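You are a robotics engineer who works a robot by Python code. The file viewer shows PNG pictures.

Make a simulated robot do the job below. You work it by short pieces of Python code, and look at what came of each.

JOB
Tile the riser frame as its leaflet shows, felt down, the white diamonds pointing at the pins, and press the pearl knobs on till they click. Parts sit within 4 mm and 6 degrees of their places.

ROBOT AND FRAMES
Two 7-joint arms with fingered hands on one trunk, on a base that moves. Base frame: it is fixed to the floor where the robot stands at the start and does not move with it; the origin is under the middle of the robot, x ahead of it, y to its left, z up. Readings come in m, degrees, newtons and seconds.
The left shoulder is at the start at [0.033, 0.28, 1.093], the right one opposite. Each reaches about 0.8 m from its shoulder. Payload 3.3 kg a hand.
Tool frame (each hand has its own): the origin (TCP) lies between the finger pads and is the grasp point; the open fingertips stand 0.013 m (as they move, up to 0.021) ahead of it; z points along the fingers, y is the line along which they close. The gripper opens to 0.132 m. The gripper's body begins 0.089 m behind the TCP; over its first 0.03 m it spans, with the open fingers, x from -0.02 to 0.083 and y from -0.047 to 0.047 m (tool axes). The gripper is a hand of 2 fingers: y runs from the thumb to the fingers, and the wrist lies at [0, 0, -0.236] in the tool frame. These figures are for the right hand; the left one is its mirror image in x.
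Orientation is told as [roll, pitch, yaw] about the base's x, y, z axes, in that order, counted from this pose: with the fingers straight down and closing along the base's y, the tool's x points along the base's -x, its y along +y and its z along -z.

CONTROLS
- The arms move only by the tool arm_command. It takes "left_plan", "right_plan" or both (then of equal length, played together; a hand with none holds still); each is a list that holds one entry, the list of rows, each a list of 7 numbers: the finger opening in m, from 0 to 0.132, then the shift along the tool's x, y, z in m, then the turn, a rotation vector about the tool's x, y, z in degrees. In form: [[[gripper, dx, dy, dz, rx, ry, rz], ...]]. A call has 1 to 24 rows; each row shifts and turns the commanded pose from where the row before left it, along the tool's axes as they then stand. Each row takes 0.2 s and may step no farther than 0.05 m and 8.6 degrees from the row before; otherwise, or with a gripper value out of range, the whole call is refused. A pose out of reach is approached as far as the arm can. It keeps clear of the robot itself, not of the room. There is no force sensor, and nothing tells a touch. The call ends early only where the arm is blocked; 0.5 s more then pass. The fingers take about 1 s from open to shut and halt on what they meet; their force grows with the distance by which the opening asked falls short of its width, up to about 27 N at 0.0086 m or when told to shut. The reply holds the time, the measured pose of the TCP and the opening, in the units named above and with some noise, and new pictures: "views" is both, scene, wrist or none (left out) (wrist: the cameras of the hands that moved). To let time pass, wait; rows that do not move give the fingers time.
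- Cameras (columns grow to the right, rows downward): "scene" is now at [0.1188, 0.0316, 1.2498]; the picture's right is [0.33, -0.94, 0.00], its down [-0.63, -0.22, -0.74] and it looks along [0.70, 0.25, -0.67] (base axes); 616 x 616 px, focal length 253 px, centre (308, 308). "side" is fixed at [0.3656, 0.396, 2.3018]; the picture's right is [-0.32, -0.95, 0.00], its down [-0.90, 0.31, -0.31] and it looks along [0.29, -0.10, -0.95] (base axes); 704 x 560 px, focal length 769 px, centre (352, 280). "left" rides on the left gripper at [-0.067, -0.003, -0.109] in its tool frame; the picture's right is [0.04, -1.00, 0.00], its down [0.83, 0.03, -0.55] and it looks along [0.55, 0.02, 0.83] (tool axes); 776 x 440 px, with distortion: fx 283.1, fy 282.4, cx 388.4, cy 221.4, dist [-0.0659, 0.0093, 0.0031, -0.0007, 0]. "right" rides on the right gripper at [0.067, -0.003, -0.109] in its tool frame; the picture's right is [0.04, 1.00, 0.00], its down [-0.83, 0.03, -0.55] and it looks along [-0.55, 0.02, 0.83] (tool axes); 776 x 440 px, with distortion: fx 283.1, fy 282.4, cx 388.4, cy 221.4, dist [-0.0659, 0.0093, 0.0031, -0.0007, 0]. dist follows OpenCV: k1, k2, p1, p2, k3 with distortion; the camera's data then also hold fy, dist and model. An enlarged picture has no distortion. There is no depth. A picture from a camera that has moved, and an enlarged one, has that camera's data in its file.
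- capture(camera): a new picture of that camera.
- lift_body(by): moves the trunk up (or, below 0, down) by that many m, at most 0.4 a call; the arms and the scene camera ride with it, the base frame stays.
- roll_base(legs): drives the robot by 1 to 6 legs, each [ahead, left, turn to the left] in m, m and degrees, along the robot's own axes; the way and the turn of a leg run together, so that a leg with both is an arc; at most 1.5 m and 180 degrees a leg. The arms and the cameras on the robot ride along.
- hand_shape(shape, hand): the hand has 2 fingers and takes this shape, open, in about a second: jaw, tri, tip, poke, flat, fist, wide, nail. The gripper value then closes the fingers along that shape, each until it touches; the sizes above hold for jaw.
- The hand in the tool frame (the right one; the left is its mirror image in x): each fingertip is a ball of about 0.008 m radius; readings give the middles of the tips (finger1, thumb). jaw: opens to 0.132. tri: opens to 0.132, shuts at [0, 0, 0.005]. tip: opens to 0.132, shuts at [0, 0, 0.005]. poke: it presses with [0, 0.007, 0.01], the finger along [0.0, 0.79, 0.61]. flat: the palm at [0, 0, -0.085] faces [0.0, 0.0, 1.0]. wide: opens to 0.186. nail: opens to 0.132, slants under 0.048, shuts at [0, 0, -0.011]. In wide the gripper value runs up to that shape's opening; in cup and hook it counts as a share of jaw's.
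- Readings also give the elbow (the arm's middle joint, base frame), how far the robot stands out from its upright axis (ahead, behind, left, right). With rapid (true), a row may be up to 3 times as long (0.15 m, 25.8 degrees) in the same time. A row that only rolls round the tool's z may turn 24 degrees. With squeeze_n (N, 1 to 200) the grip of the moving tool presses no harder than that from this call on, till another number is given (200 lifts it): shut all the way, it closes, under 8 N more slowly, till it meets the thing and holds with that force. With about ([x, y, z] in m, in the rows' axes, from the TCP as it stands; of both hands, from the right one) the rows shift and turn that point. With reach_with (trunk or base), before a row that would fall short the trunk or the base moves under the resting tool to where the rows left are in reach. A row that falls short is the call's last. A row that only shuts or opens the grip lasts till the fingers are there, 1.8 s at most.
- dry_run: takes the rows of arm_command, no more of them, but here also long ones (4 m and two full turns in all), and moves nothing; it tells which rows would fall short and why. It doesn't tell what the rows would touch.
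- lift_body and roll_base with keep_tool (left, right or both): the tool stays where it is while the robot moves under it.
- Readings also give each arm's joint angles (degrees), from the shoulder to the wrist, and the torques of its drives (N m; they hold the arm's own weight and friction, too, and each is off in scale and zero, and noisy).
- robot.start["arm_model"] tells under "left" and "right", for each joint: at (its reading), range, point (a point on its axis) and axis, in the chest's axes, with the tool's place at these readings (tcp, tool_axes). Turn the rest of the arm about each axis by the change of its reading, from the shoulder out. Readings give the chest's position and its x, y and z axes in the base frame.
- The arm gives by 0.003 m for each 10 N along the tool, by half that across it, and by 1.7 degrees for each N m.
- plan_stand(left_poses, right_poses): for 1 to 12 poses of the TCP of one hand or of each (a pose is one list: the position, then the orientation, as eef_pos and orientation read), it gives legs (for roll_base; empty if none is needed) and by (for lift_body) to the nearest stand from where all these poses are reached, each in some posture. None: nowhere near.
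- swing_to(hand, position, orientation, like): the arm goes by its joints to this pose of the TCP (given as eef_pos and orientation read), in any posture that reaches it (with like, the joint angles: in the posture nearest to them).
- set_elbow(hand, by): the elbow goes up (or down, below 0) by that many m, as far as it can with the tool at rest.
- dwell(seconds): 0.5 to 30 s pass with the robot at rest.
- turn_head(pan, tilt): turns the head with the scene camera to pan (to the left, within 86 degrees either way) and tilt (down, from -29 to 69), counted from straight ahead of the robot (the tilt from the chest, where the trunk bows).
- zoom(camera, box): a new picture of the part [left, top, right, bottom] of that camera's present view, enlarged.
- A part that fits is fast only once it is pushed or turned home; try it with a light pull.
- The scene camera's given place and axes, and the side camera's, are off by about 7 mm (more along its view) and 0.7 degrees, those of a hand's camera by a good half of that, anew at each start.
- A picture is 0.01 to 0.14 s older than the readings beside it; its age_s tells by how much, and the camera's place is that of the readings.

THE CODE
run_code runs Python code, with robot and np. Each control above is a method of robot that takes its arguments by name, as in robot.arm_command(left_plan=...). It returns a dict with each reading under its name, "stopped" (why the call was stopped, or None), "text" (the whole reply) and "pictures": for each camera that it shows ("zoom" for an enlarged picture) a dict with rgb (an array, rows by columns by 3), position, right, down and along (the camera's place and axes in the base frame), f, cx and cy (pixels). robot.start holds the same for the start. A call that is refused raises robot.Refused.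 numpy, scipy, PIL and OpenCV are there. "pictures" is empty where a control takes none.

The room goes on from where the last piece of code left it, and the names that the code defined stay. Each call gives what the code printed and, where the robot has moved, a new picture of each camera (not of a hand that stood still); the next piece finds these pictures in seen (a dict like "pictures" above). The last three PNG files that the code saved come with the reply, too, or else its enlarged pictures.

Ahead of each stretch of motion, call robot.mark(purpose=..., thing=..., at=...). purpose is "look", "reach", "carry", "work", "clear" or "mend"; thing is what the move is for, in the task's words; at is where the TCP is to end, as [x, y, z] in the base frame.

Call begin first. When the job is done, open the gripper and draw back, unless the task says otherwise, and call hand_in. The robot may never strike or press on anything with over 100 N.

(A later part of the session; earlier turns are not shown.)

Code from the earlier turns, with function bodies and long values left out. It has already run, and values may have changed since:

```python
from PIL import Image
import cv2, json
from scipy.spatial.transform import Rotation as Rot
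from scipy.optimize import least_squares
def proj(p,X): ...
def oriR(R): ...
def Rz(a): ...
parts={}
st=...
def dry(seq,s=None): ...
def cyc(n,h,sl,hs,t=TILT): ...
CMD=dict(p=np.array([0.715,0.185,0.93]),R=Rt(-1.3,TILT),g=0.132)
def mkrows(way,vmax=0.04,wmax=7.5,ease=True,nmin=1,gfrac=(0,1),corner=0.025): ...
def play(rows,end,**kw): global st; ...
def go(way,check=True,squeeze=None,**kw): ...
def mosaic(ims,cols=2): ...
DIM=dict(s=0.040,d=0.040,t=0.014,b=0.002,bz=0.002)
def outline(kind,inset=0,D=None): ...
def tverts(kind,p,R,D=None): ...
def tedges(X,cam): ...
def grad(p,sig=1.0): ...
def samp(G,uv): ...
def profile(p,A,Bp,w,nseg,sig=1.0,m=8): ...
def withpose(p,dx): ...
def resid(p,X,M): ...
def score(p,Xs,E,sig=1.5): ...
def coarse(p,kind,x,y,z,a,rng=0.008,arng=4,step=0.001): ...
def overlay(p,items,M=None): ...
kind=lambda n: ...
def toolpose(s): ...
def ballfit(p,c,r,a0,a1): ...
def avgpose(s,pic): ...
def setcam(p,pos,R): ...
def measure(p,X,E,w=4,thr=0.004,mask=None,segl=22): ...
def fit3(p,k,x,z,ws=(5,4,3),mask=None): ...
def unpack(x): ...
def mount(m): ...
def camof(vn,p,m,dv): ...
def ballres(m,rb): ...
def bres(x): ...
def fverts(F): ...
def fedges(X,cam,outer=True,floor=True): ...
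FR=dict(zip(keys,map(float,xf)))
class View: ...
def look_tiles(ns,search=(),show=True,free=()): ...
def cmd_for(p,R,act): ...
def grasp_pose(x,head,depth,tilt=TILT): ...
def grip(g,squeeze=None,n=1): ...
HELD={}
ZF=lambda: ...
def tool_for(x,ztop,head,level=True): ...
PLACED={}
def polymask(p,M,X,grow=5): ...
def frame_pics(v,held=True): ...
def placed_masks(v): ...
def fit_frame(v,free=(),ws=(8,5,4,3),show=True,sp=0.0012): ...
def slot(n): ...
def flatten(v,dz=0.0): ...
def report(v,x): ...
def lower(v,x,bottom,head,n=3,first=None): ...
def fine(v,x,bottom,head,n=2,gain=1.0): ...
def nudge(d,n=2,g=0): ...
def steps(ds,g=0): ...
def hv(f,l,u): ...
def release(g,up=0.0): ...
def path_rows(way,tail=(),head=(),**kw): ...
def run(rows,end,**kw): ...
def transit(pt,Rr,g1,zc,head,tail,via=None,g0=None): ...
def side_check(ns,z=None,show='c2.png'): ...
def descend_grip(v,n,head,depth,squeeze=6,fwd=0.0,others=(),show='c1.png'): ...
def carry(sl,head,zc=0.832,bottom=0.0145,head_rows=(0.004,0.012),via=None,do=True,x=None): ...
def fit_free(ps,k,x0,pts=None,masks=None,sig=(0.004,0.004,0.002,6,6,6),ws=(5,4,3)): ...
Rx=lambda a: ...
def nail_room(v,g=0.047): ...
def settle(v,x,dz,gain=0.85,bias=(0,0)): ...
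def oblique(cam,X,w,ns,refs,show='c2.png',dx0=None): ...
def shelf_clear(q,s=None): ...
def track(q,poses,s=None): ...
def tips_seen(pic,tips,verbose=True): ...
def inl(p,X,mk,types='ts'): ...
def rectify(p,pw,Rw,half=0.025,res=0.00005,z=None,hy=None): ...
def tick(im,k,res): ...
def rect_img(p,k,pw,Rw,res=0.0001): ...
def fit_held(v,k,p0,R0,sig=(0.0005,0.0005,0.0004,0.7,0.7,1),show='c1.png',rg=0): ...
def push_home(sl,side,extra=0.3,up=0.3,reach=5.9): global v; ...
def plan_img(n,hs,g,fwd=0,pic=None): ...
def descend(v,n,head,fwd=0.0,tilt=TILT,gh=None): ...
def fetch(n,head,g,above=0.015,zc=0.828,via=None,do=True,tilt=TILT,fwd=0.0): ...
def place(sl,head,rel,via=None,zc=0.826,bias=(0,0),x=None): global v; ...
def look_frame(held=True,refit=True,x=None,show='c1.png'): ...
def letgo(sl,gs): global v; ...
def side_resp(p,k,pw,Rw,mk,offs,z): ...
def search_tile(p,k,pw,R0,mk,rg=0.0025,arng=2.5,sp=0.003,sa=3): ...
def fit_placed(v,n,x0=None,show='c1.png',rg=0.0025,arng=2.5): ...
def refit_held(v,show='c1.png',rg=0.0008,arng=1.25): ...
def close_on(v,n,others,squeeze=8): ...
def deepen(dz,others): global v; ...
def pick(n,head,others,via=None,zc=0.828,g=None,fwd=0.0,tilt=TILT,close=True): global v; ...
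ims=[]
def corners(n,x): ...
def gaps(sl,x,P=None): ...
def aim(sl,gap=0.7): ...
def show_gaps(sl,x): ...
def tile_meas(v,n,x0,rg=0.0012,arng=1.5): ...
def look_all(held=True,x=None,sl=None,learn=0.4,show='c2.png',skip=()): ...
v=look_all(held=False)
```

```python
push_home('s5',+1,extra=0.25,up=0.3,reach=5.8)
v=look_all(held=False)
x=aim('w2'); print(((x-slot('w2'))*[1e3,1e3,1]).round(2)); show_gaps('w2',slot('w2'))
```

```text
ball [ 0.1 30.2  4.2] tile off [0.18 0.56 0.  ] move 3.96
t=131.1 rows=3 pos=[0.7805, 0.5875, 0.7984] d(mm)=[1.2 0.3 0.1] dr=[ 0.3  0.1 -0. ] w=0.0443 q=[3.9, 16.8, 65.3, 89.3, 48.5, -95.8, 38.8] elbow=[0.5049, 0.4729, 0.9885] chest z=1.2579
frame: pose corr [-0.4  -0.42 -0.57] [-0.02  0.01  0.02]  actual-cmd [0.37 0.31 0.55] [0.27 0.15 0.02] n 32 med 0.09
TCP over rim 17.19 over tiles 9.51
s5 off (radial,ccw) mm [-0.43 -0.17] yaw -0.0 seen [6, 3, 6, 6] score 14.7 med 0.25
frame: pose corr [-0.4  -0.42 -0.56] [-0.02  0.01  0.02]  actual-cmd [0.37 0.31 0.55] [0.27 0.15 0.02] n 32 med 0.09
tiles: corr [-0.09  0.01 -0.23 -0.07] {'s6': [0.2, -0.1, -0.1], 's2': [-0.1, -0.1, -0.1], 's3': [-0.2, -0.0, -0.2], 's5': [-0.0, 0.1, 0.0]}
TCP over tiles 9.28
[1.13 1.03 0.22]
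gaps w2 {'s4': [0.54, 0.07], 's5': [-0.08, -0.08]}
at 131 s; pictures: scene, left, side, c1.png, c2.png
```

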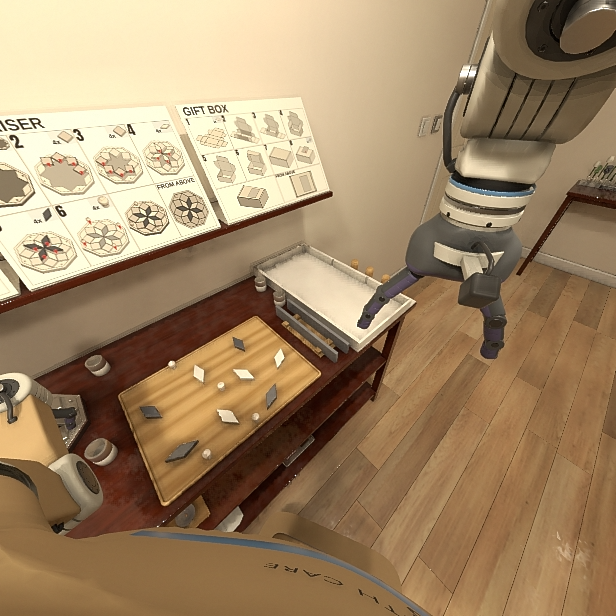

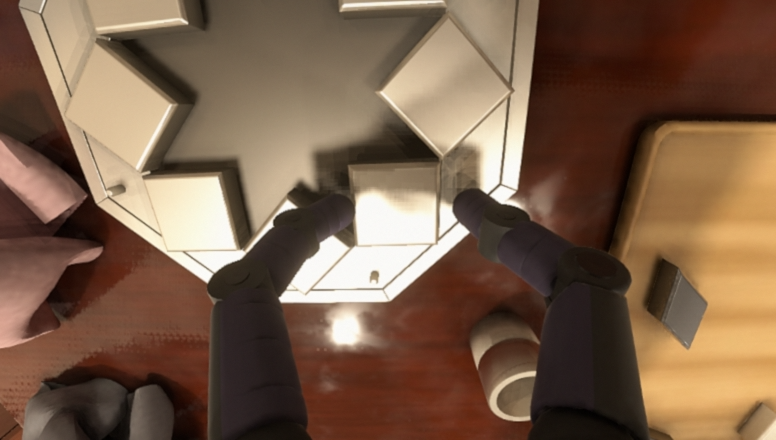

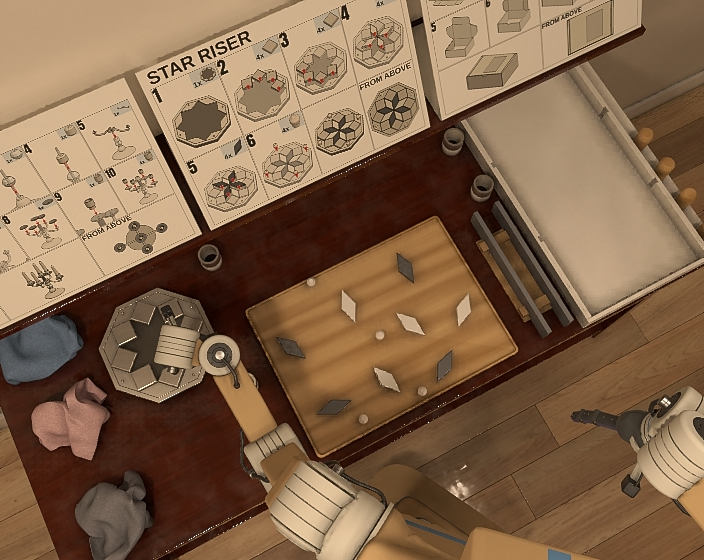

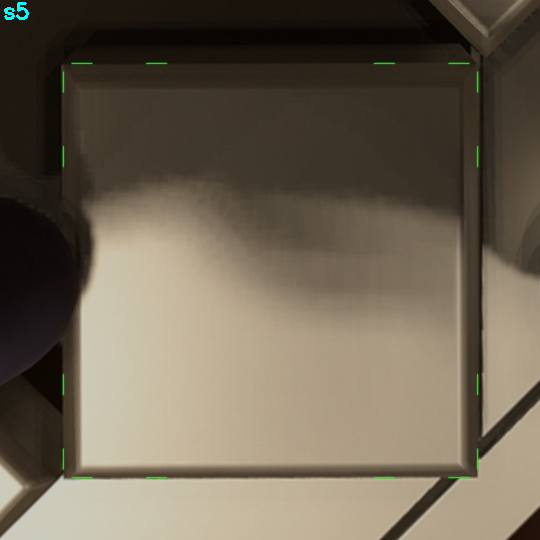

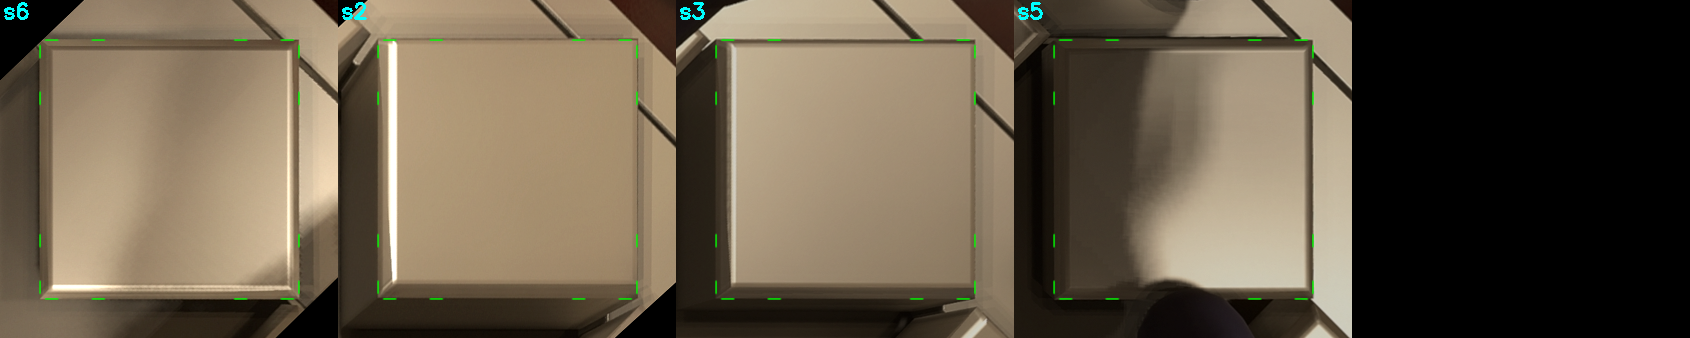

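```python
steps([hv(-0.2,-0.8,-0.2),hv(0,0,0)],g=CMD['g'])
v=look_all(held=False,skip=['s5']); PLACED['s5'],_=fit_placed(v,'s5',PLACED['s5']+np.r_[hv(0,-0.5,0)[:2]*1e-3,0],rg=0.0012)
x=aim('w2'); print(((x-slot('w2'))*[1e3,1e3,1]).round(2)); show_gaps('w2',slot('w2'))
```

```text
t=131.6 rows=2 pos=[0.7791, 0.5876, 0.7986] d(mm)=[-0.1  1.3  0.5] dr=[ 0.3  0.1 -0. ] w=0.0444 q=[4.1, 16.7, 65.4, 89.2, 48.5, -95.6, 38.8] elbow=[0.5049, 0.4729, 0.9885] chest z=1.2579
frame: pose corr [ 0.29 -0.64 -1.  ] [-0.02  0.01  0.01]  actual-cmd [0.4  0.75 0.16] [0.27 0.13 0.02] n 31 med 0.1
tiles: corr [-0.07  0.06 -0.25 -0.07] {'s6': [0.1, -0.0, -0.1], 's2': [-0.1, -0.0, -0.1], 's3': [-0.2, 0.1, -0.2]}
TCP over tiles 8.67
s5 off (radial,ccw) mm [-0.56 -0.3 ] yaw 0.25 seen [6, 2, 6, 6] score 14.4 med 0.16
[1.24 1.21 0.3 ]
gaps w2 {'s4': [0.54, 0.07], 's5': [-0.13, -0.31]}
at 132 s; pictures: scene, side, c2.png, c1.png
```

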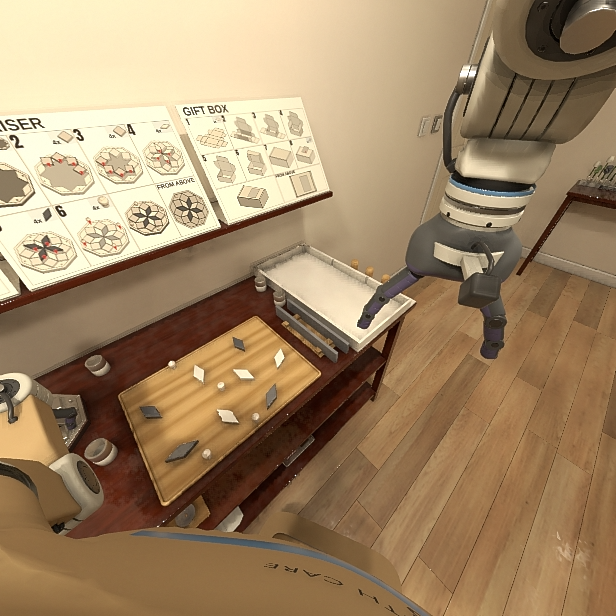

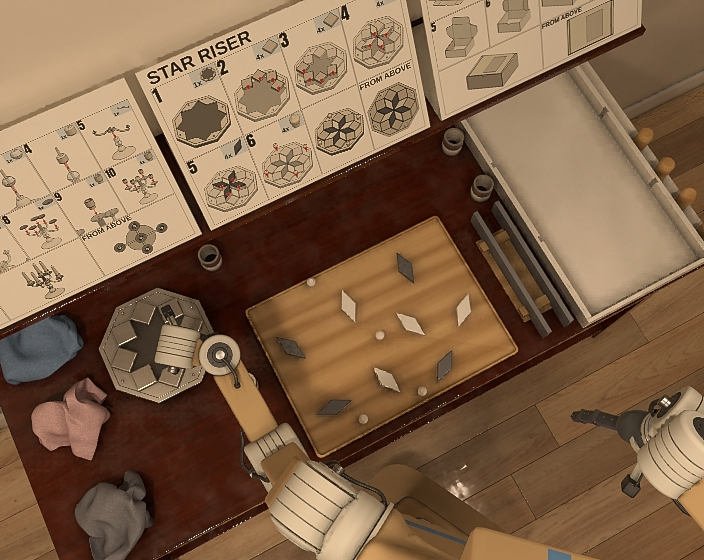

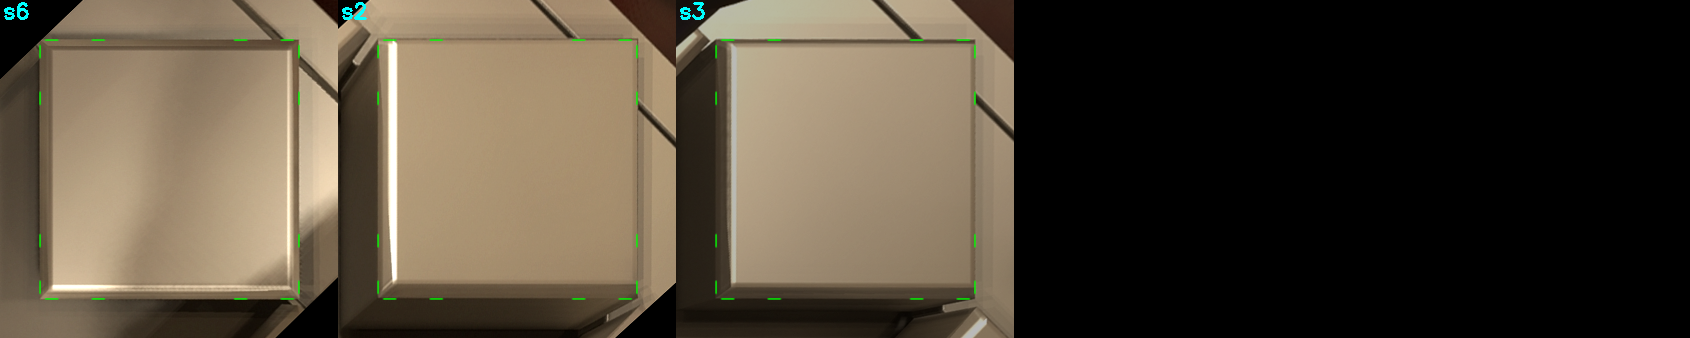

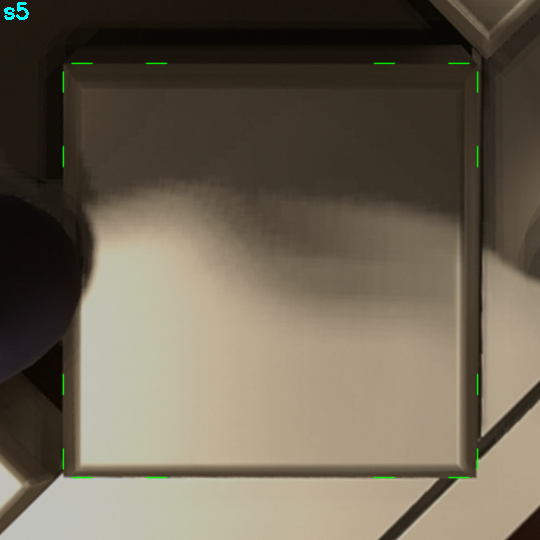

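```python
PLACED['s5']=slot('s5')+np.r_[(Rz(234.4)@[-0.00045,-0.0002,0])[:2],0.05]
THING='first white diamond'
ok=pick('W2',parts['W2'][2]-22.5,['D4','W1'],via=(0.05,0),zc=0.832,tilt=28)
print(ok)
```

```text
t=135.2 rows=16 pos=[0.6987, 0.1498, 0.7957] d(mm)=[-0.1 -0.2 -0.4] dr=[0.2 0.2 0.1] w=0.041 q=[25.0, 22.5, -49.6, 86.4, 50.1, -97.6, 145.0] elbow=[0.552, 0.3802, 1.0137] chest z=1.2592
pose corr [ 1.08  0.54 -0.29] [-0.03  0.06 -0.02]  actual-cmd [ 0.71  0.3  -0.67] [0.17 0.35 0.1 ]
  W2 [ 0.7004  0.1509 32.3545] vs map [-0.2  -0.16 -0.08] n 55 med 0.36
  D4 [  0.596    0.115  -44.1706] vs map [-0.02  0.    0.03] n 73 med 0.5
  W1 [0.776  0.2592 3.0202] vs map [-0.13 -0.11  0.16] n 51 med 0.35
t=136.1 rows=3 pos=[0.697, 0.1511, 0.7802] d(mm)=[-0.5  1.  -1.1] dr=[0.2 0.2 0.1] w=0.041 q=[23.2, 20.5, -47.8, 83.7, 50.0, -94.1, 144.2] elbow=[0.5414, 0.3813, 1.0038] chest z=1.2592
pose corr [ 0.09  0.25 -0.43] [-0.02  0.02 -0.  ]  actual-cmd [-0.2   1.47 -1.31] [0.19 0.31 0.11]
  W2 [ 0.7005  0.1508 32.3741] vs map [ 0.12 -0.03  0.02] n 56 med 0.43
  D4 [  0.5961   0.1151 -44.185 ] vs map [0.09 0.06 0.02] n 47 med 0.49
  W1 [0.7761 0.2592 2.8461] vs map [-0.11 -0.12 -0.01] n 43 med 0.27
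grip height 1.07
t=137.9 rows=1 pos=[0.6972, 0.1511, 0.7801] d(mm)=[-0.3  1.  -1.2] dr=[0.1 0.2 0.1] w=0.0259 q=[23.3, 20.4, -47.9, 83.7, 50.0, -94.0, 144.3] elbow=[0.5414, 0.3813, 1.0038] chest z=1.2592
[[-0.0002, 0.0205, 0.0044], [-0.0004, -0.0202, 0.0036]]
pose corr [ 0.94 -0.28  0.15] [-0.03  0.02 -0.  ]  actual-cmd [-0.35  0.91 -1.13] [0.1  0.27 0.09]
  D4 [  0.5959   0.1151 -44.2037] vs map [-0.04  0.06  0.  ] n 41 med 0.54
  W1 [0.7761 0.2593 2.8772] vs map [-0.09  0.01  0.02] n 43 med 0.35
held: moved [-0.18  0.87] -0.3 dz 0.14 in tool [-2.26  0.07  2.71] score 12.9 med 0.15
TCP over top 1.35
True
at 138 s; pictures: scene, left, side, c0.png, c1.png
```

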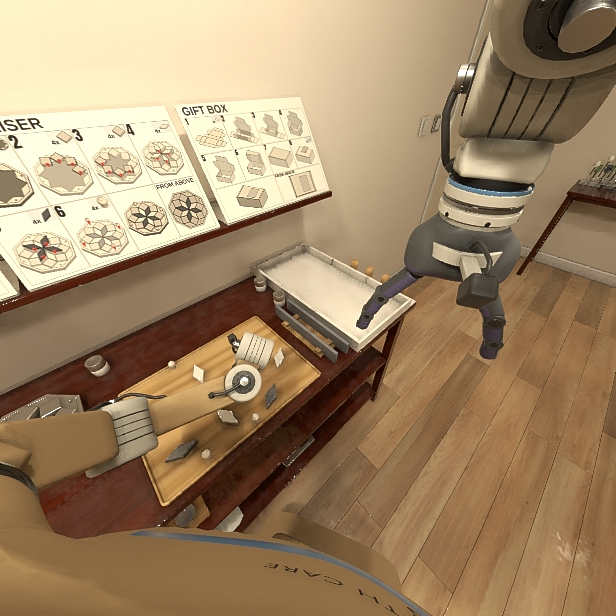

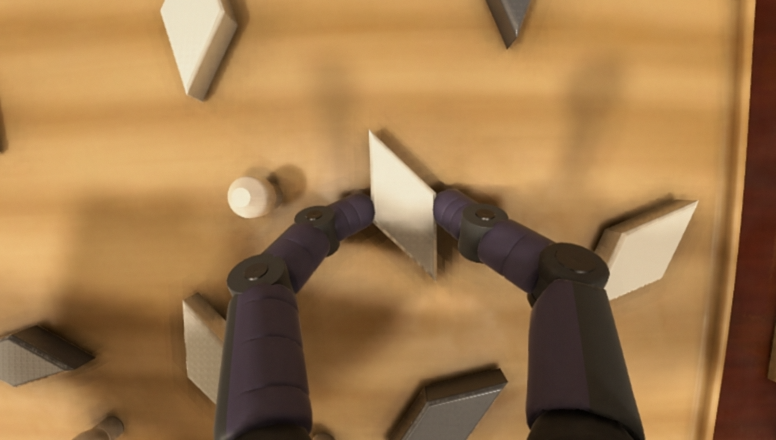

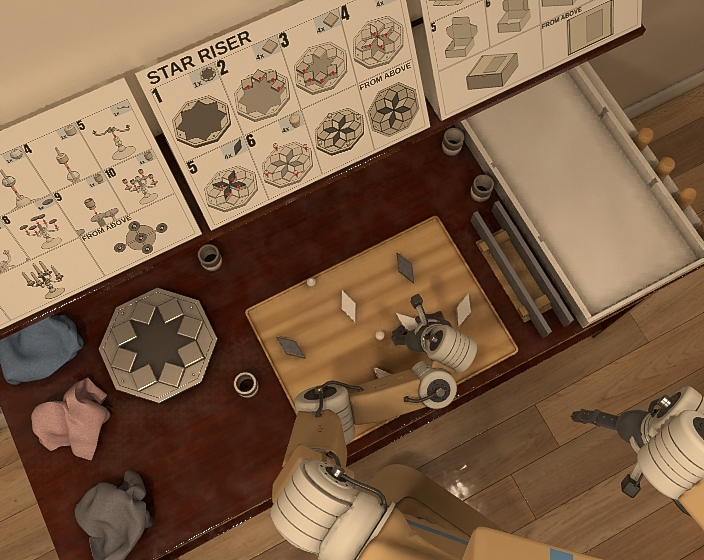

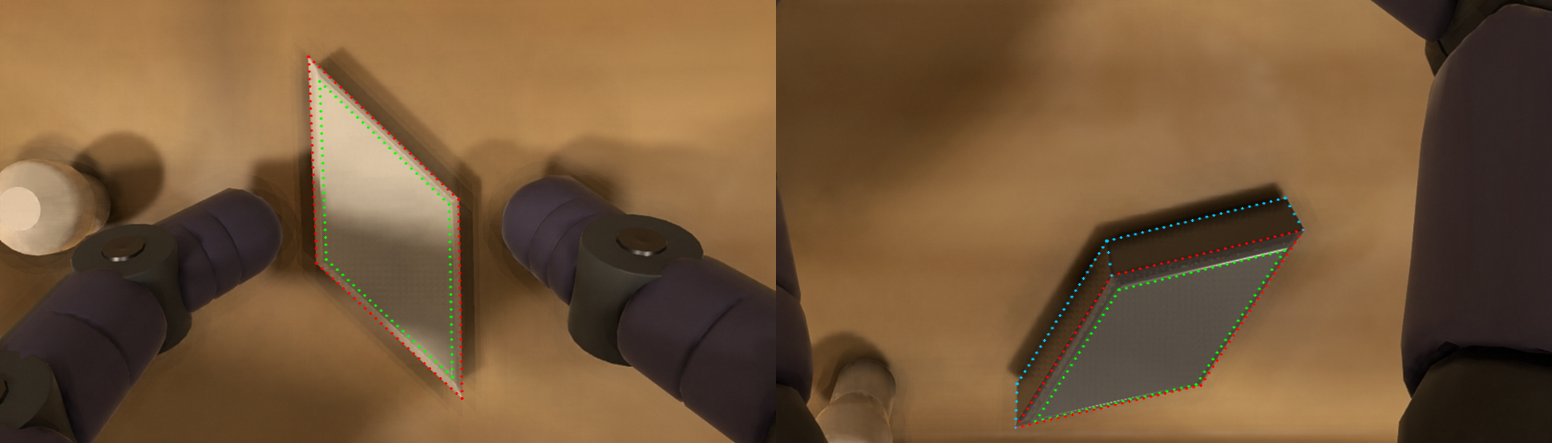

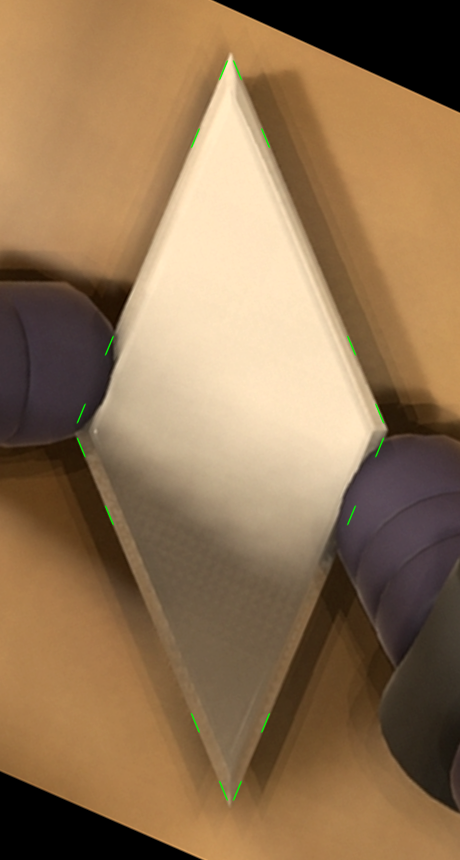

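```python
KP=[]
def knob_snap(v,n,X,w=135):
    p=v.zoom('knob'+n,np.array(X),w); KP.append((n,dict(p))); return p
Image.fromarray(knob_snap(v,'K2',[0.697,0.219,0.781])['rgb']).save('c0.png')
def place_d(sl,head,via=None,zc=0.830,rel=0.0157):
    global v
    carry(sl,head,zc=zc,via=via,bottom=0.0185,x=aim(sl)); print('shelf',shelf_clear(np.array(st['left_joint angles'])))
    if st['left_width']<0.022: print('LOST'); return
    v=look_all(sl=sl); x=aim(sl)
    if np.linalg.norm(v.held[0][:2]-x[:2])>0.004: print('far off, stopped'); return
    settle(v,x,ZF()+DIM['t']+rel-v.p[2],gain=0.7); v=look_all(sl=sl)
print(carry('w0',9,zc=0.830,via=(0.03,0),bottom=0.0185,do=False))
place_d('w0',9,via=(0.03,0))
```

```text
('every row is in reach', 19)
t=142.2 rows=19 pos=[0.8521, 0.6695, 0.8092] d(mm)=[-0.9  0.3  0.3] dr=[ 0. -0. -0.] w=0.0254 q=[18.9, 23.1, 95.4, 77.9, 16.4, -75.2, 36.7] elbow=[0.5582, 0.4502, 1.0111] chest z=1.26
shelf [0.125 0.065]
frame: pose corr [-0.14 -0.7   0.4 ] [-0.01  0.01  0.1 ]  actual-cmd [-0.75 -0.02  1.15] [ 0.02 -0.    0.1 ] n 42 med 0.18
tiles: corr [ 0.09 -0.01 -0.13 -0.  ] {'s6': [0.3, 0.4, -1.5], 's7': [0.1, -0.2, -0.0], 's0': [-0.0, 0.1, 0.0], 's1': [-0.1, -0.4, -0.1], 's3': [-0.1, 0.0, -0.5], 's4': [-0.1, 0.1, -0.2]}
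held: moved [ 0.28 -0.04] 0.22 dz -0.01 in tool [-2.49 -0.01  2.83] score 11.4 med 0.32
gaps w0 {'s0': [0.23, 0.32], 's1': [1.14, 1.37]}
tile-slot mm [ 0.19 -0.61] in hand axes (fwd,left) [ 0.08 -0.63] yaw 0.31 bottom over floor 19.22
TCP over tiles 20.56
ask [-0.13  0.43] -4.86 0
t=143.0 rows=3 pos=[0.8529, 0.6703, 0.8059] d(mm)=[0.  0.7 1.8] dr=[ 0. -0. -0.] w=0.0254 q=[19.1, 23.3, 96.2, 76.8, 15.9, -74.1, 36.4] elbow=[0.5621, 0.452, 1.0142] chest z=1.26
frame: pose corr [-0.45 -0.97 -0.35] [0.01 0.01 0.03]  actual-cmd [-0.7   0.22  1.15] [ 0.06 -0.07 -0.  ] n 48 med 0.44
tiles: corr [ 0.17  0.11 -0.22  0.06] {'s6': [0.3, 0.1, -0.7], 's7': [-0.0, -0.2, -0.0], 's0': [0.0, 0.1, -0.2], 's1': [-0.0, -0.2, -0.2], 's4': [-0.1, 0.2, -0.1]}
held: moved [ 0.17 -0.03] 0.12 dz -0.07 in tool [-2.64 -0.08  2.91] score 12.4 med 0.23
gaps w0 {'s0': [0.49, 0.67], 's1': [0.35, 0.65]}
tile-slot mm [0.39 0.16] in hand axes (fwd,left) [0.41 0.09] yaw 0.42 bottom over floor 14.28
TCP over tiles 15.62
at 143 s; pictures: scene, left, side, c0.png, c2.png, c1.png
```

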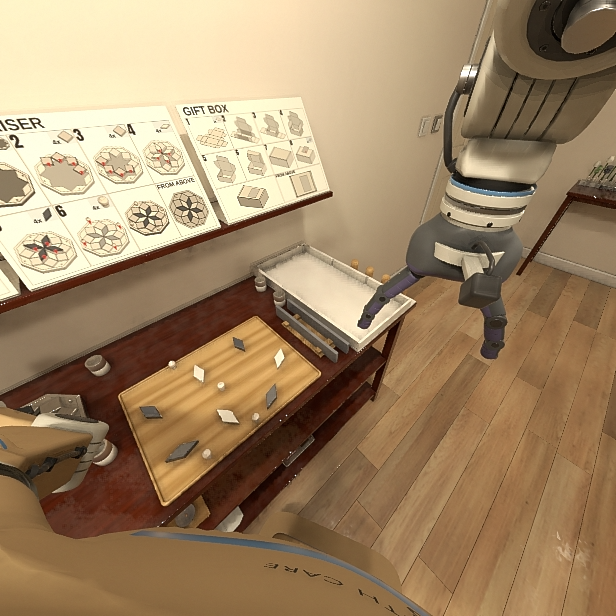

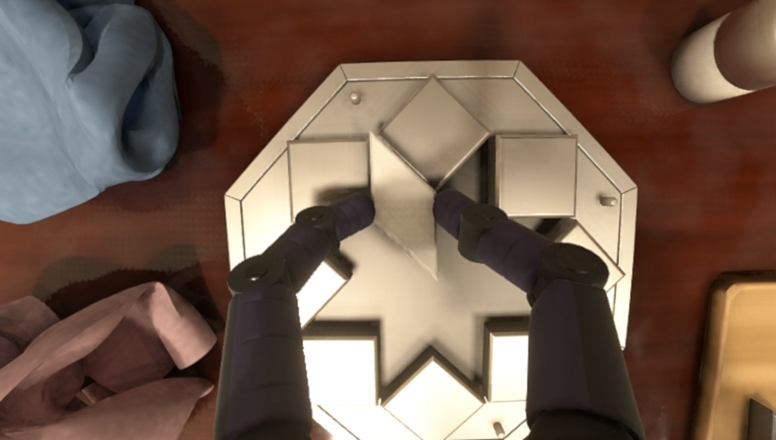

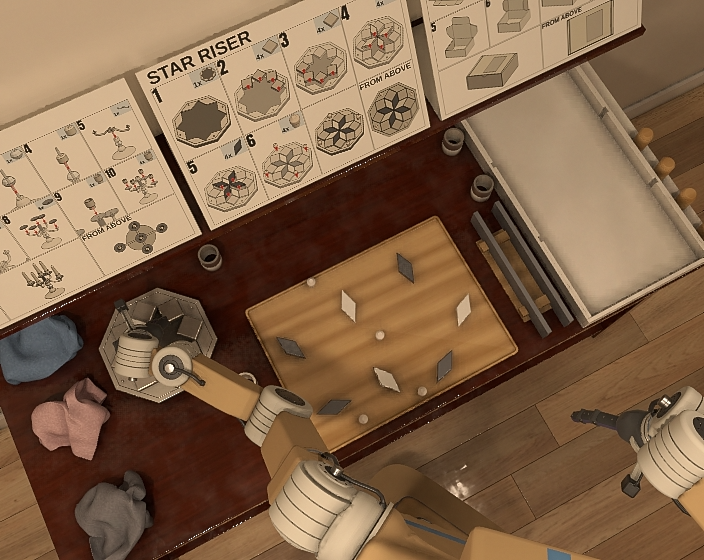

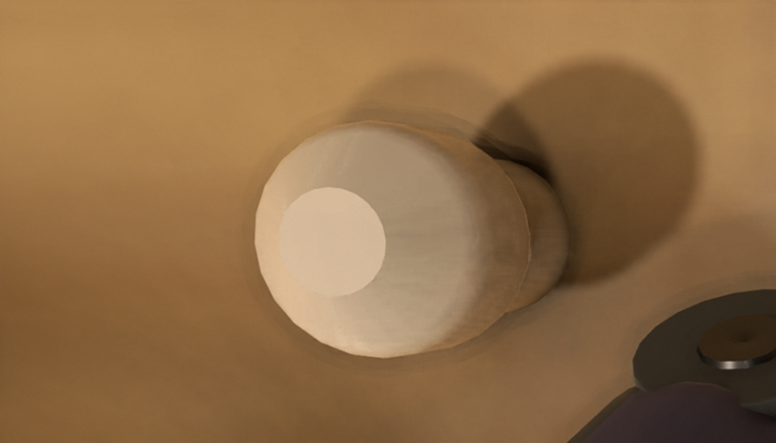

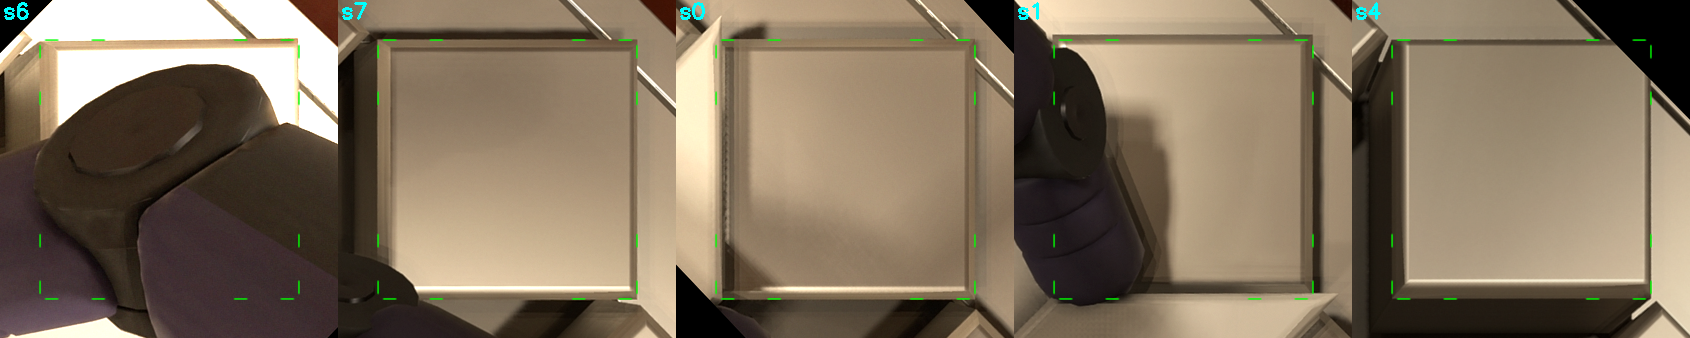

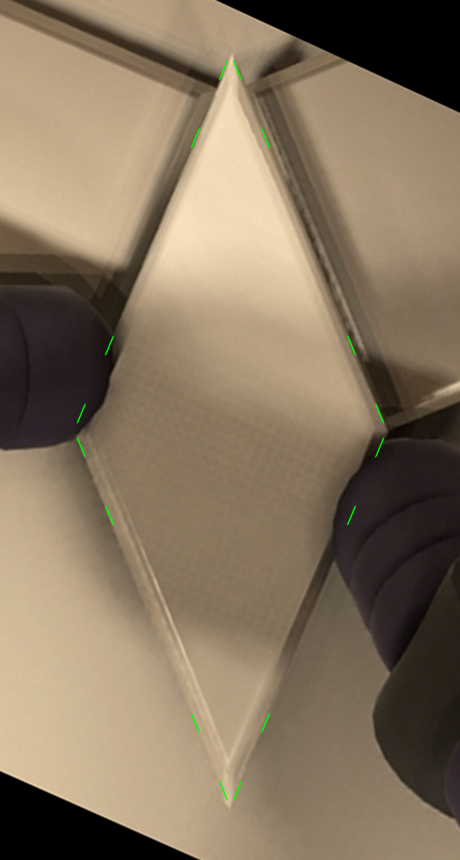

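```python
def letgo_d(sl,gs=None):
    global v
    w=st['left_width']; gs=gs or [round(w+0.0002,4),round(w+0.0034,4),round(w+0.0066,4)]
    pw=v.p+v.R@HELD['p']; x0=np.array([pw[0],pw[1],slot(sl)[2]])
    robot.mark(purpose='clear',thing=THING,at=list(map(float,CMD['p']+[0,0,0.02])))
    r=play([[g,0,0,0,0,0,0] for g in gs],(CMD['p'],CMD['R'],gs[-1])); print(r['left_fingertips'])
    HELD['on']=False; PLACED[sl]=x0; v=look_all(held=False,skip=[sl]); PLACED[sl],_=fit_placed(v,sl,x0)
    print('moved on release (fwd,left)',(Rz(-oriR(v.R)[2])[:2,:2]@(PLACED[sl]-x0)[:2]*1e3).round(2)); show_gaps(sl,PLACED[sl])
letgo_d('w0')
```

```text
t=144.0 rows=3 pos=[0.8527, 0.6703, 0.806] d(mm)=[-0.2  0.7  1.9] dr=[ 0. -0. -0.] w=0.0307 q=[19.1, 23.2, 96.2, 76.8, 15.9, -74.1, 36.4] elbow=[0.5621, 0.452, 1.0142] chest z=1.26
[[0.0001, 0.0235, 0.0048], [-0.0005, -0.0237, 0.0051]]
frame: pose corr [-0.4  -0.92 -0.51] [-0.    0.01  0.11]  actual-cmd [-0.82  0.3   1.09] [ 0.06 -0.08  0.08] n 46 med 0.31
tiles: corr [ 0.17 -0.06 -0.21 -0.01] {'s6': [0.1, 0.2, -1.2], 's7': [0.1, -0.2, -0.2], 's0': [-0.0, -0.0, -0.1], 's1': [-0.1, 0.3, 0.2], 's3': [-0.1, -0.1, 0.0], 's4': [0.1, 0.0, -0.1]}
TCP over tiles 15.57
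w0 off (radial,ccw) mm [-0.89  0.52] yaw -0.29 seen [6, 6, 6, 6] score 14.9 med 0.15
moved on release (fwd,left) [-1.99  0.22]
gaps w0 {'s0': [2.13, 1.71], 's1': [0.78, 0.42]}
at 144 s; pictures: scene, left, side, c2.png, c1.png
```

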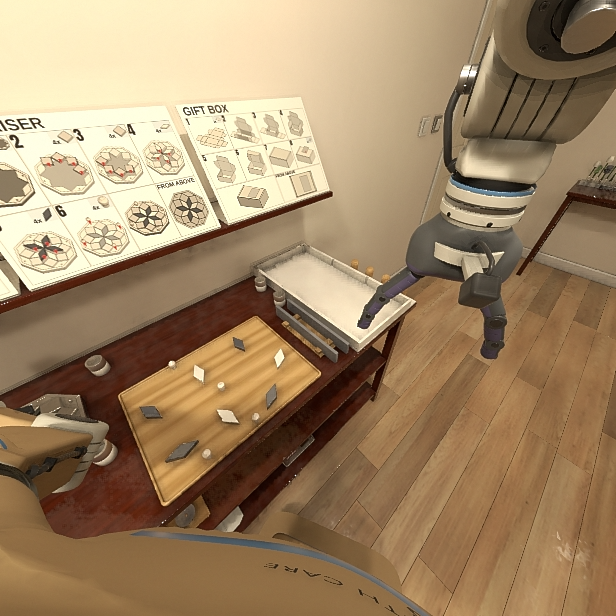

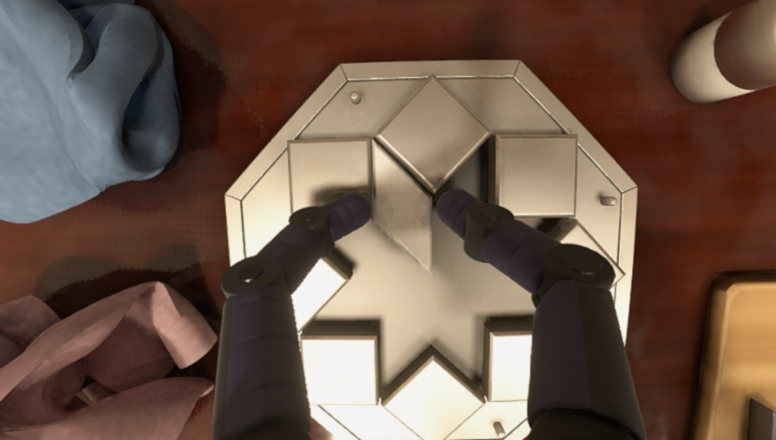

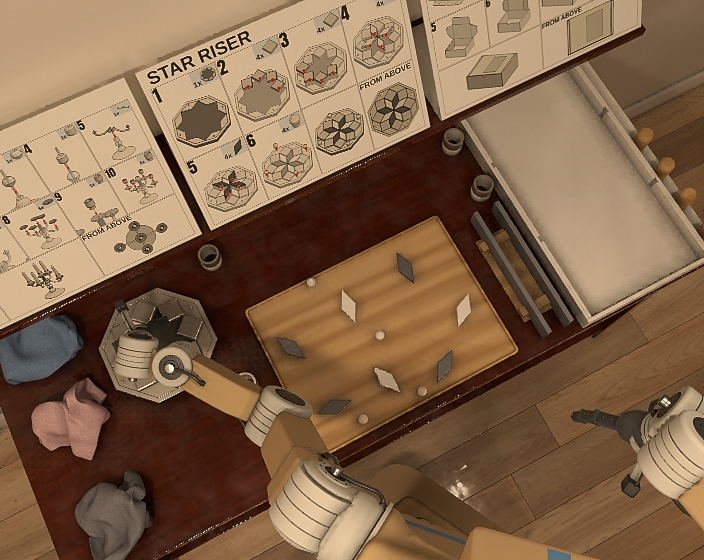

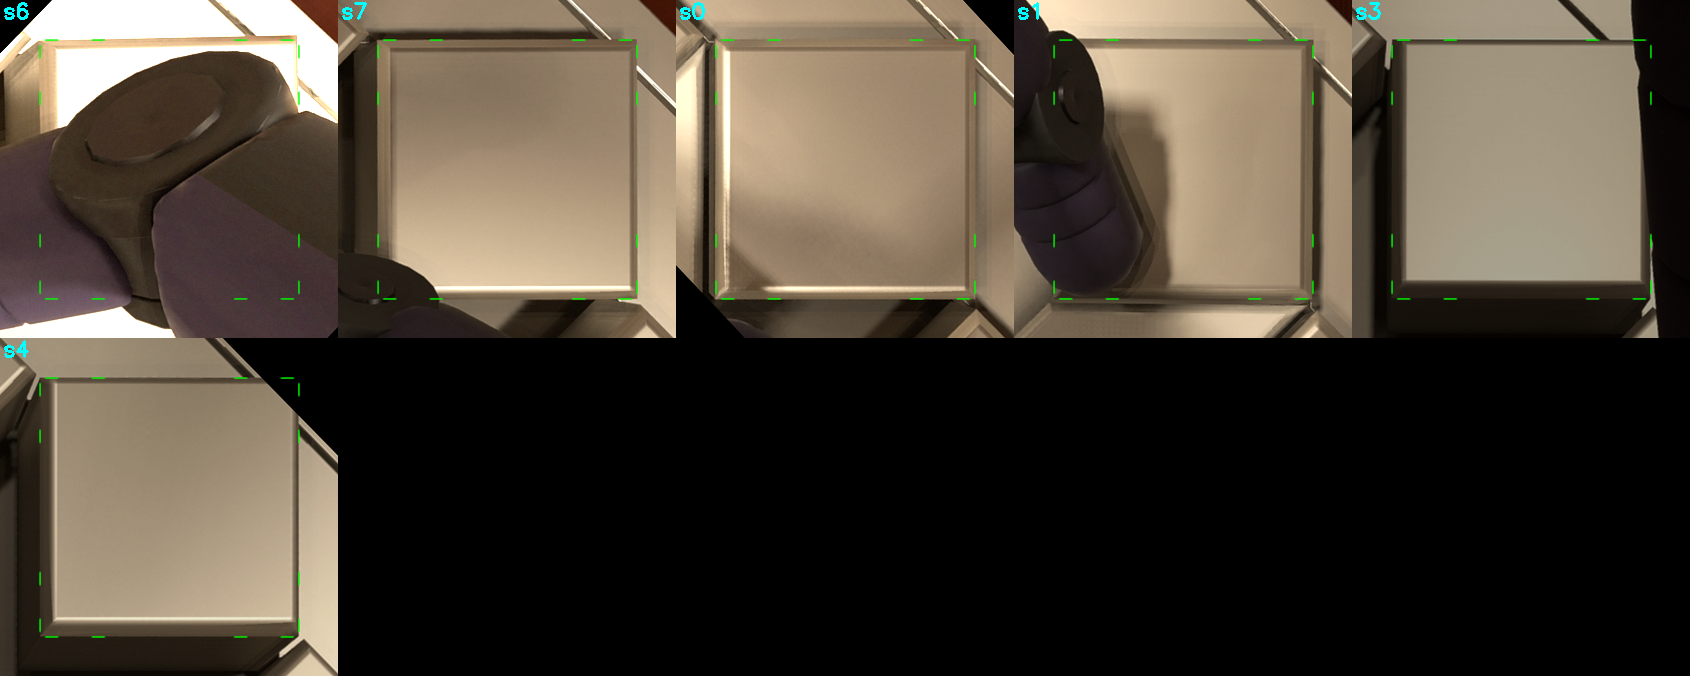

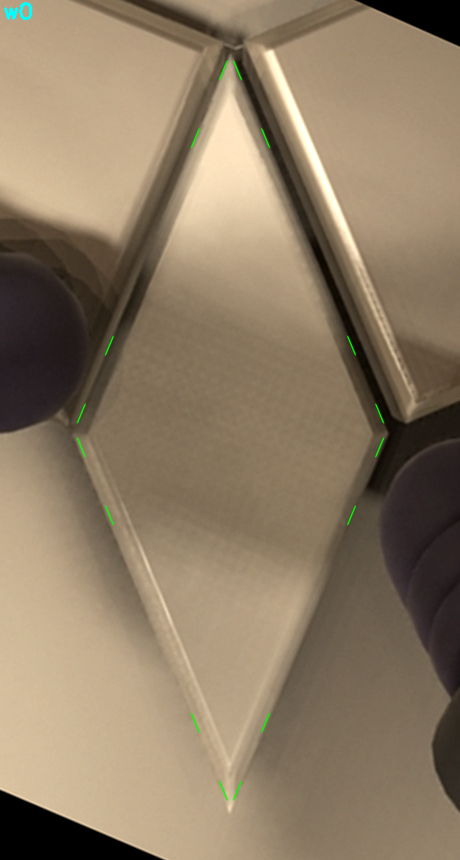

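```python
def ball(v,fi): return v.p+v.R@np.array([0,(CMD['g']/2+0.008-0.0004) if fi==0 else -(CMD['g']/2+0.009-0.0008),0.0049])
def side_line(sl,nrm):
    C=corners(sl,PLACED[sl]); best=None
    for i in range(4):
        a,b=C[i],C[(i+1)%4]; e=(b-a)/np.linalg.norm(b-a); n=np.array([e[1],-e[0]])
        if best is None or n@nrm>best[0]: best=(n@nrm,(a+b)/2,n,e)
    return best[1:]
def ball_gap(v,fi,sl,nrm):
    m,n,e=side_line(sl,nrm); b=ball(v,fi); h=(b[2]-ZF()-DIM['t'])*1e3+2; reach=np.sqrt(max(0,(9.7+0.8*fi)**2-max(h,0)**2))-2
    g=(b[:2]-m)@n*1e3-reach; print('ball over top',round(h-2,2),'gap to side',round(g,2),'along side',round((b[:2]-m)@e*1e3,1)); return g
nrm=np.array([np.cos(np.radians(144.4)),np.sin(np.radians(144.4))]); m,n,e=side_line('w0',nrm)
u=hv(1,0,0)[:2]; tb=np.r_[m+n*0.0077-u*0.0035,ZF()+DIM['t']+0.0008]; d=(tb-ball(v,0))*1e3; print(d)
robot.mark(purpose='work',thing=THING,at=list(map(float,CMD['p']+d*1e-3+hv(6,0,0)*1e-3)))
steps([np.r_[d[:2]*0.3,2.0],np.r_[d[:2]*0.55,0],np.r_[d[:2]*0.15,-3.0],[0,0,(d[2]+1)*0.65],[0,0,(d[2]+1)*0.35]],g=CMD['g'])
v=look_all(held=False); g=ball_gap(v,0,'w0',nrm); show_gaps('w0',PLACED['w0'])
```

```text
[-26.1945 -22.4198 -10.5156]
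t=145.4 rows=5 pos=[0.8261, 0.6473, 0.7933] d(mm)=[-0.6  0.1 -0.3] dr=[ 0.  -0.   0.1] w=0.0328 q=[19.9, 16.2, 97.0, 84.9, 16.1, -75.0, 35.1] elbow=[0.5386, 0.4239, 1.0006] chest z=1.26
frame: pose corr [-0.19  0.45  0.67] [0.   0.02 0.05]  actual-cmd [-0.81  0.67  0.49] [-0.01 -0.05  0.1 ] n 40 med 0.19
tiles: corr [ 0.25 -0.16 -0.14 -0.07] {'s6': [0.3, -0.2, -0.2], 's7': [0.0, 0.1, 0.2], 's0': [0.1, -0.0, -0.0], 's1': [-0.0, 0.3, -0.3], 's2': [0.1, 0.1, -0.1], 's4': [0.0, 0.0, -0.1], 's5': [0.0, -0.0, -0.5], 'w0': [-0.2, -0.2, 0.1]}
TCP over tiles 4.52
ball over top 0.24 gap to side 2.77 along side 2.1
gaps w0 {'s0': [2.19, 1.82], 's1': [0.84, 0.59]}
at 145 s; pictures: scene, left, side, c2.png
```

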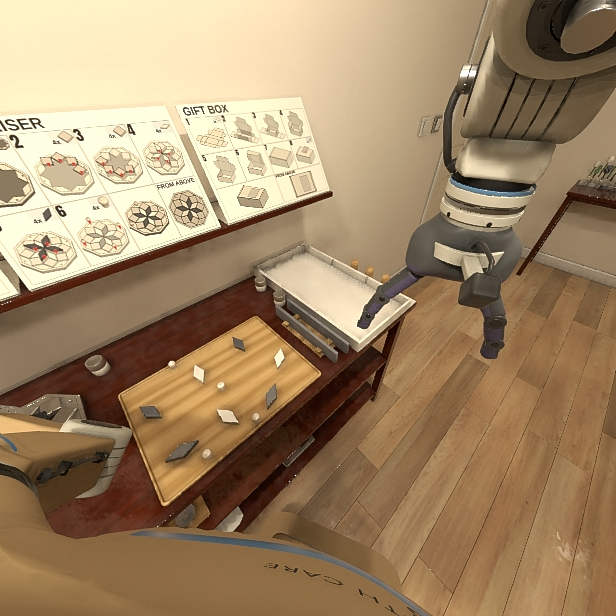

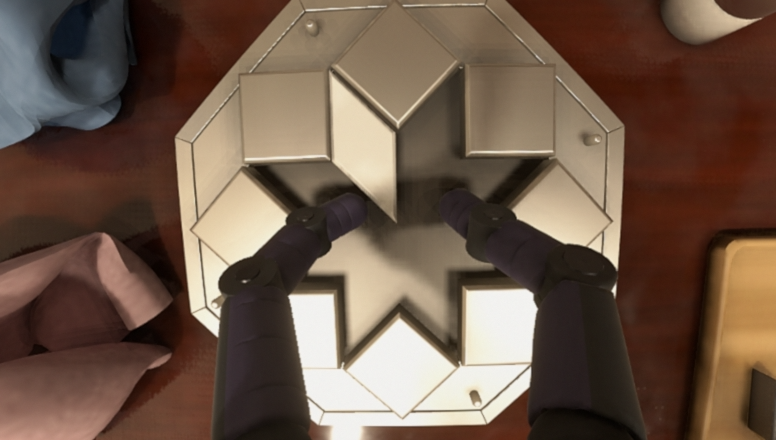

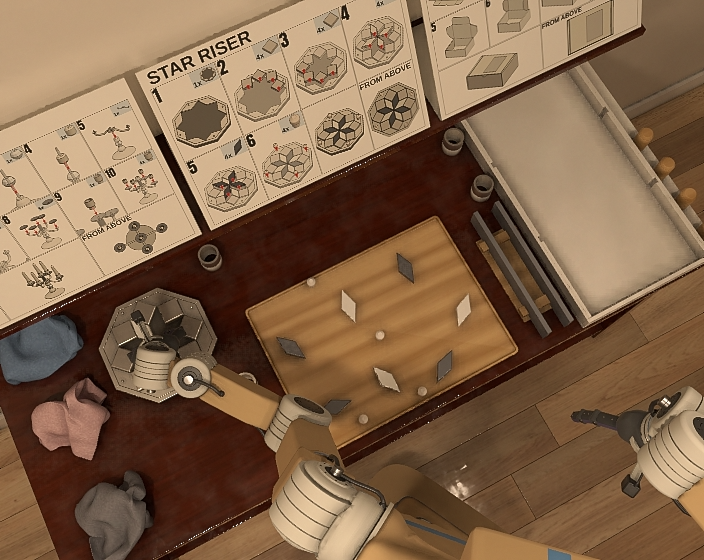

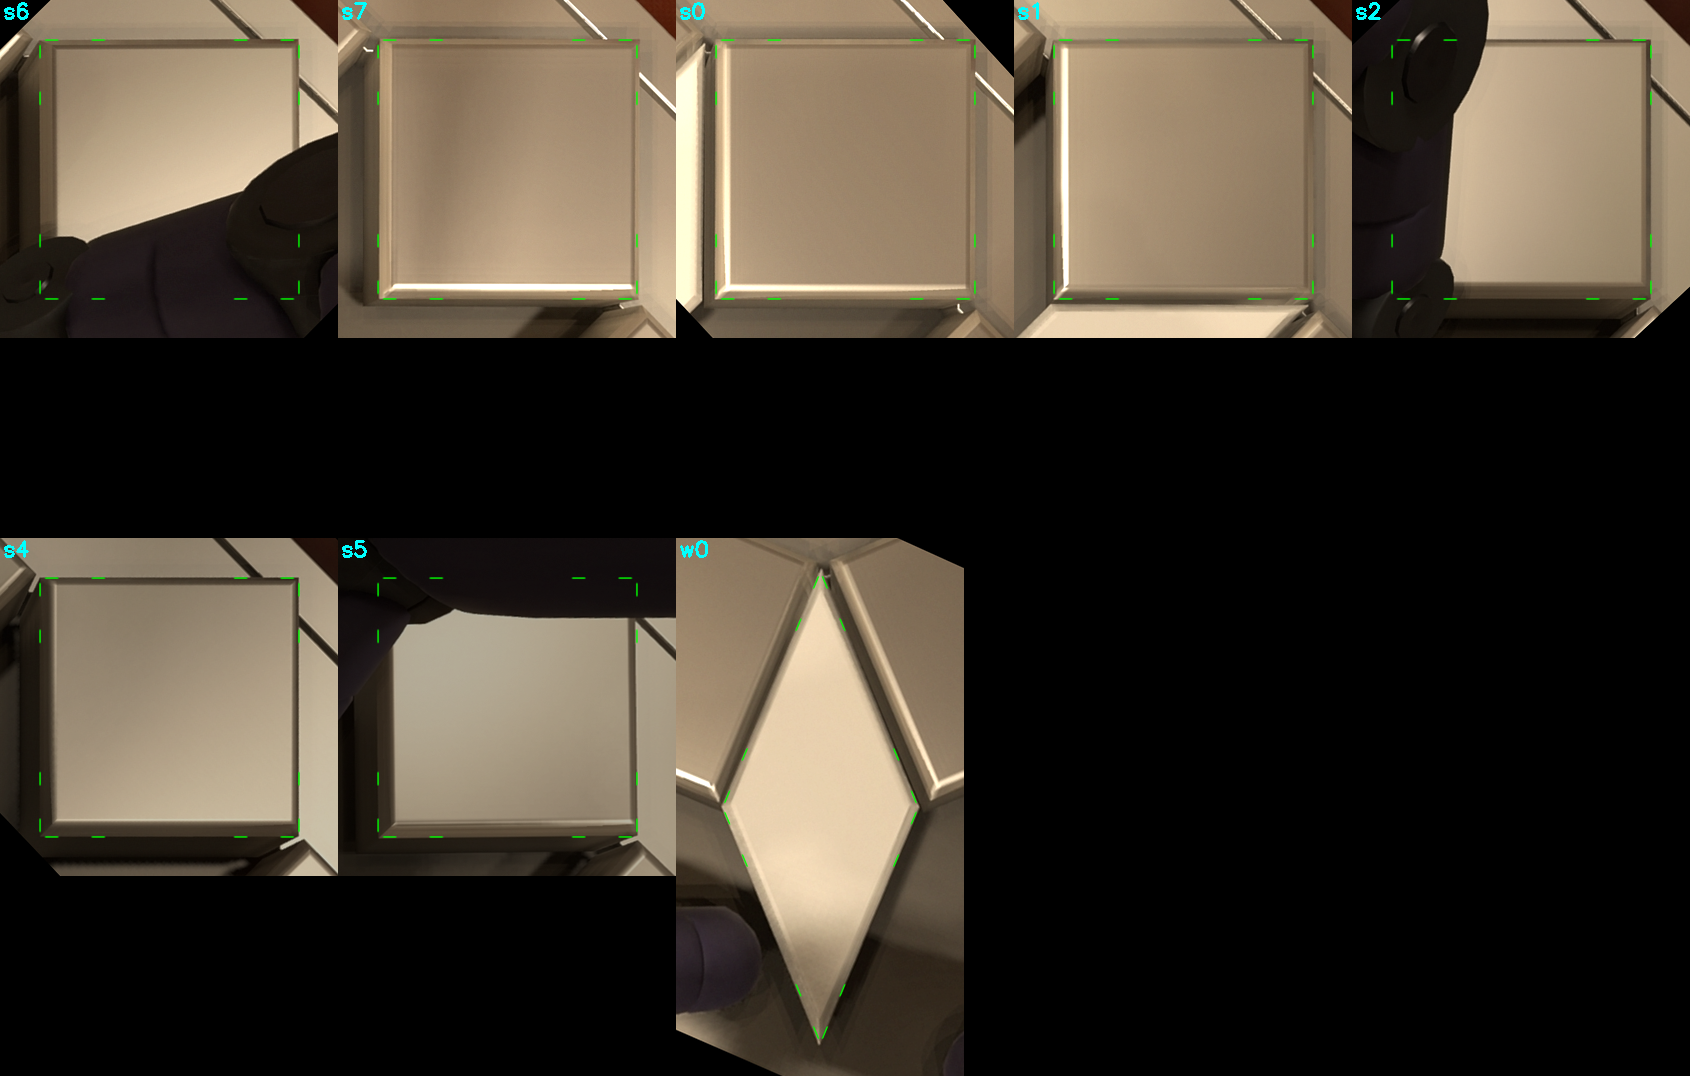

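```python
steps([hv(3.2,0,0),hv(1.7,0,0),hv(0.9,0,0)],g=CMD['g'])
x0=PLACED['w0']+np.r_[hv(1.7,0,0)[:2]*1e-3,0]; v=look_all(held=False,skip=['w0'],show=None); PLACED['w0'],_=fit_placed(v,'w0',x0); show_gaps('w0',PLACED['w0']); ball_gap(v,0,'w0',nrm)
```

```text
t=146.3 rows=3 pos=[0.8313, 0.6471, 0.7939] d(mm)=[-1.1 -1.1  0.3] dr=[ 0. -0. -0.] w=0.0329 q=[19.9, 17.1, 96.3, 83.5, 16.5, -74.6, 35.5] elbow=[0.5415, 0.4273, 1.002] chest z=1.26
frame: pose corr [0.59 0.77 0.06] [-0.    0.01  0.09]  actual-cmd [-1.01  0.2   1.04] [0.06 0.   0.06] n 49 med 0.18
tiles: corr [ 0.22 -0.16 -0.17 -0.05] {'s6': [0.2, -0.2, -0.2], 's7': [-0.0, 0.0, 0.1], 's0': [0.0, -0.1, -0.3], 's1': [-0.1, 0.2, -0.3], 's2': [-0.0, 0.0, -0.2], 's4': [0.0, -0.0, -0.2]}
TCP over tiles 5.04
w0 off (radial,ccw) mm [-0.67 -0.11] yaw 0.72 seen [6, 3, 6, 6] score 14.3 med 0.26
gaps w0 {'s0': [1.38, 1.75], 's1': [0.74, 1.23]}
ball over top 0.79 gap to side -0.3 along side -1.8
at 146 s; pictures: scene, left, side, c1.png
```

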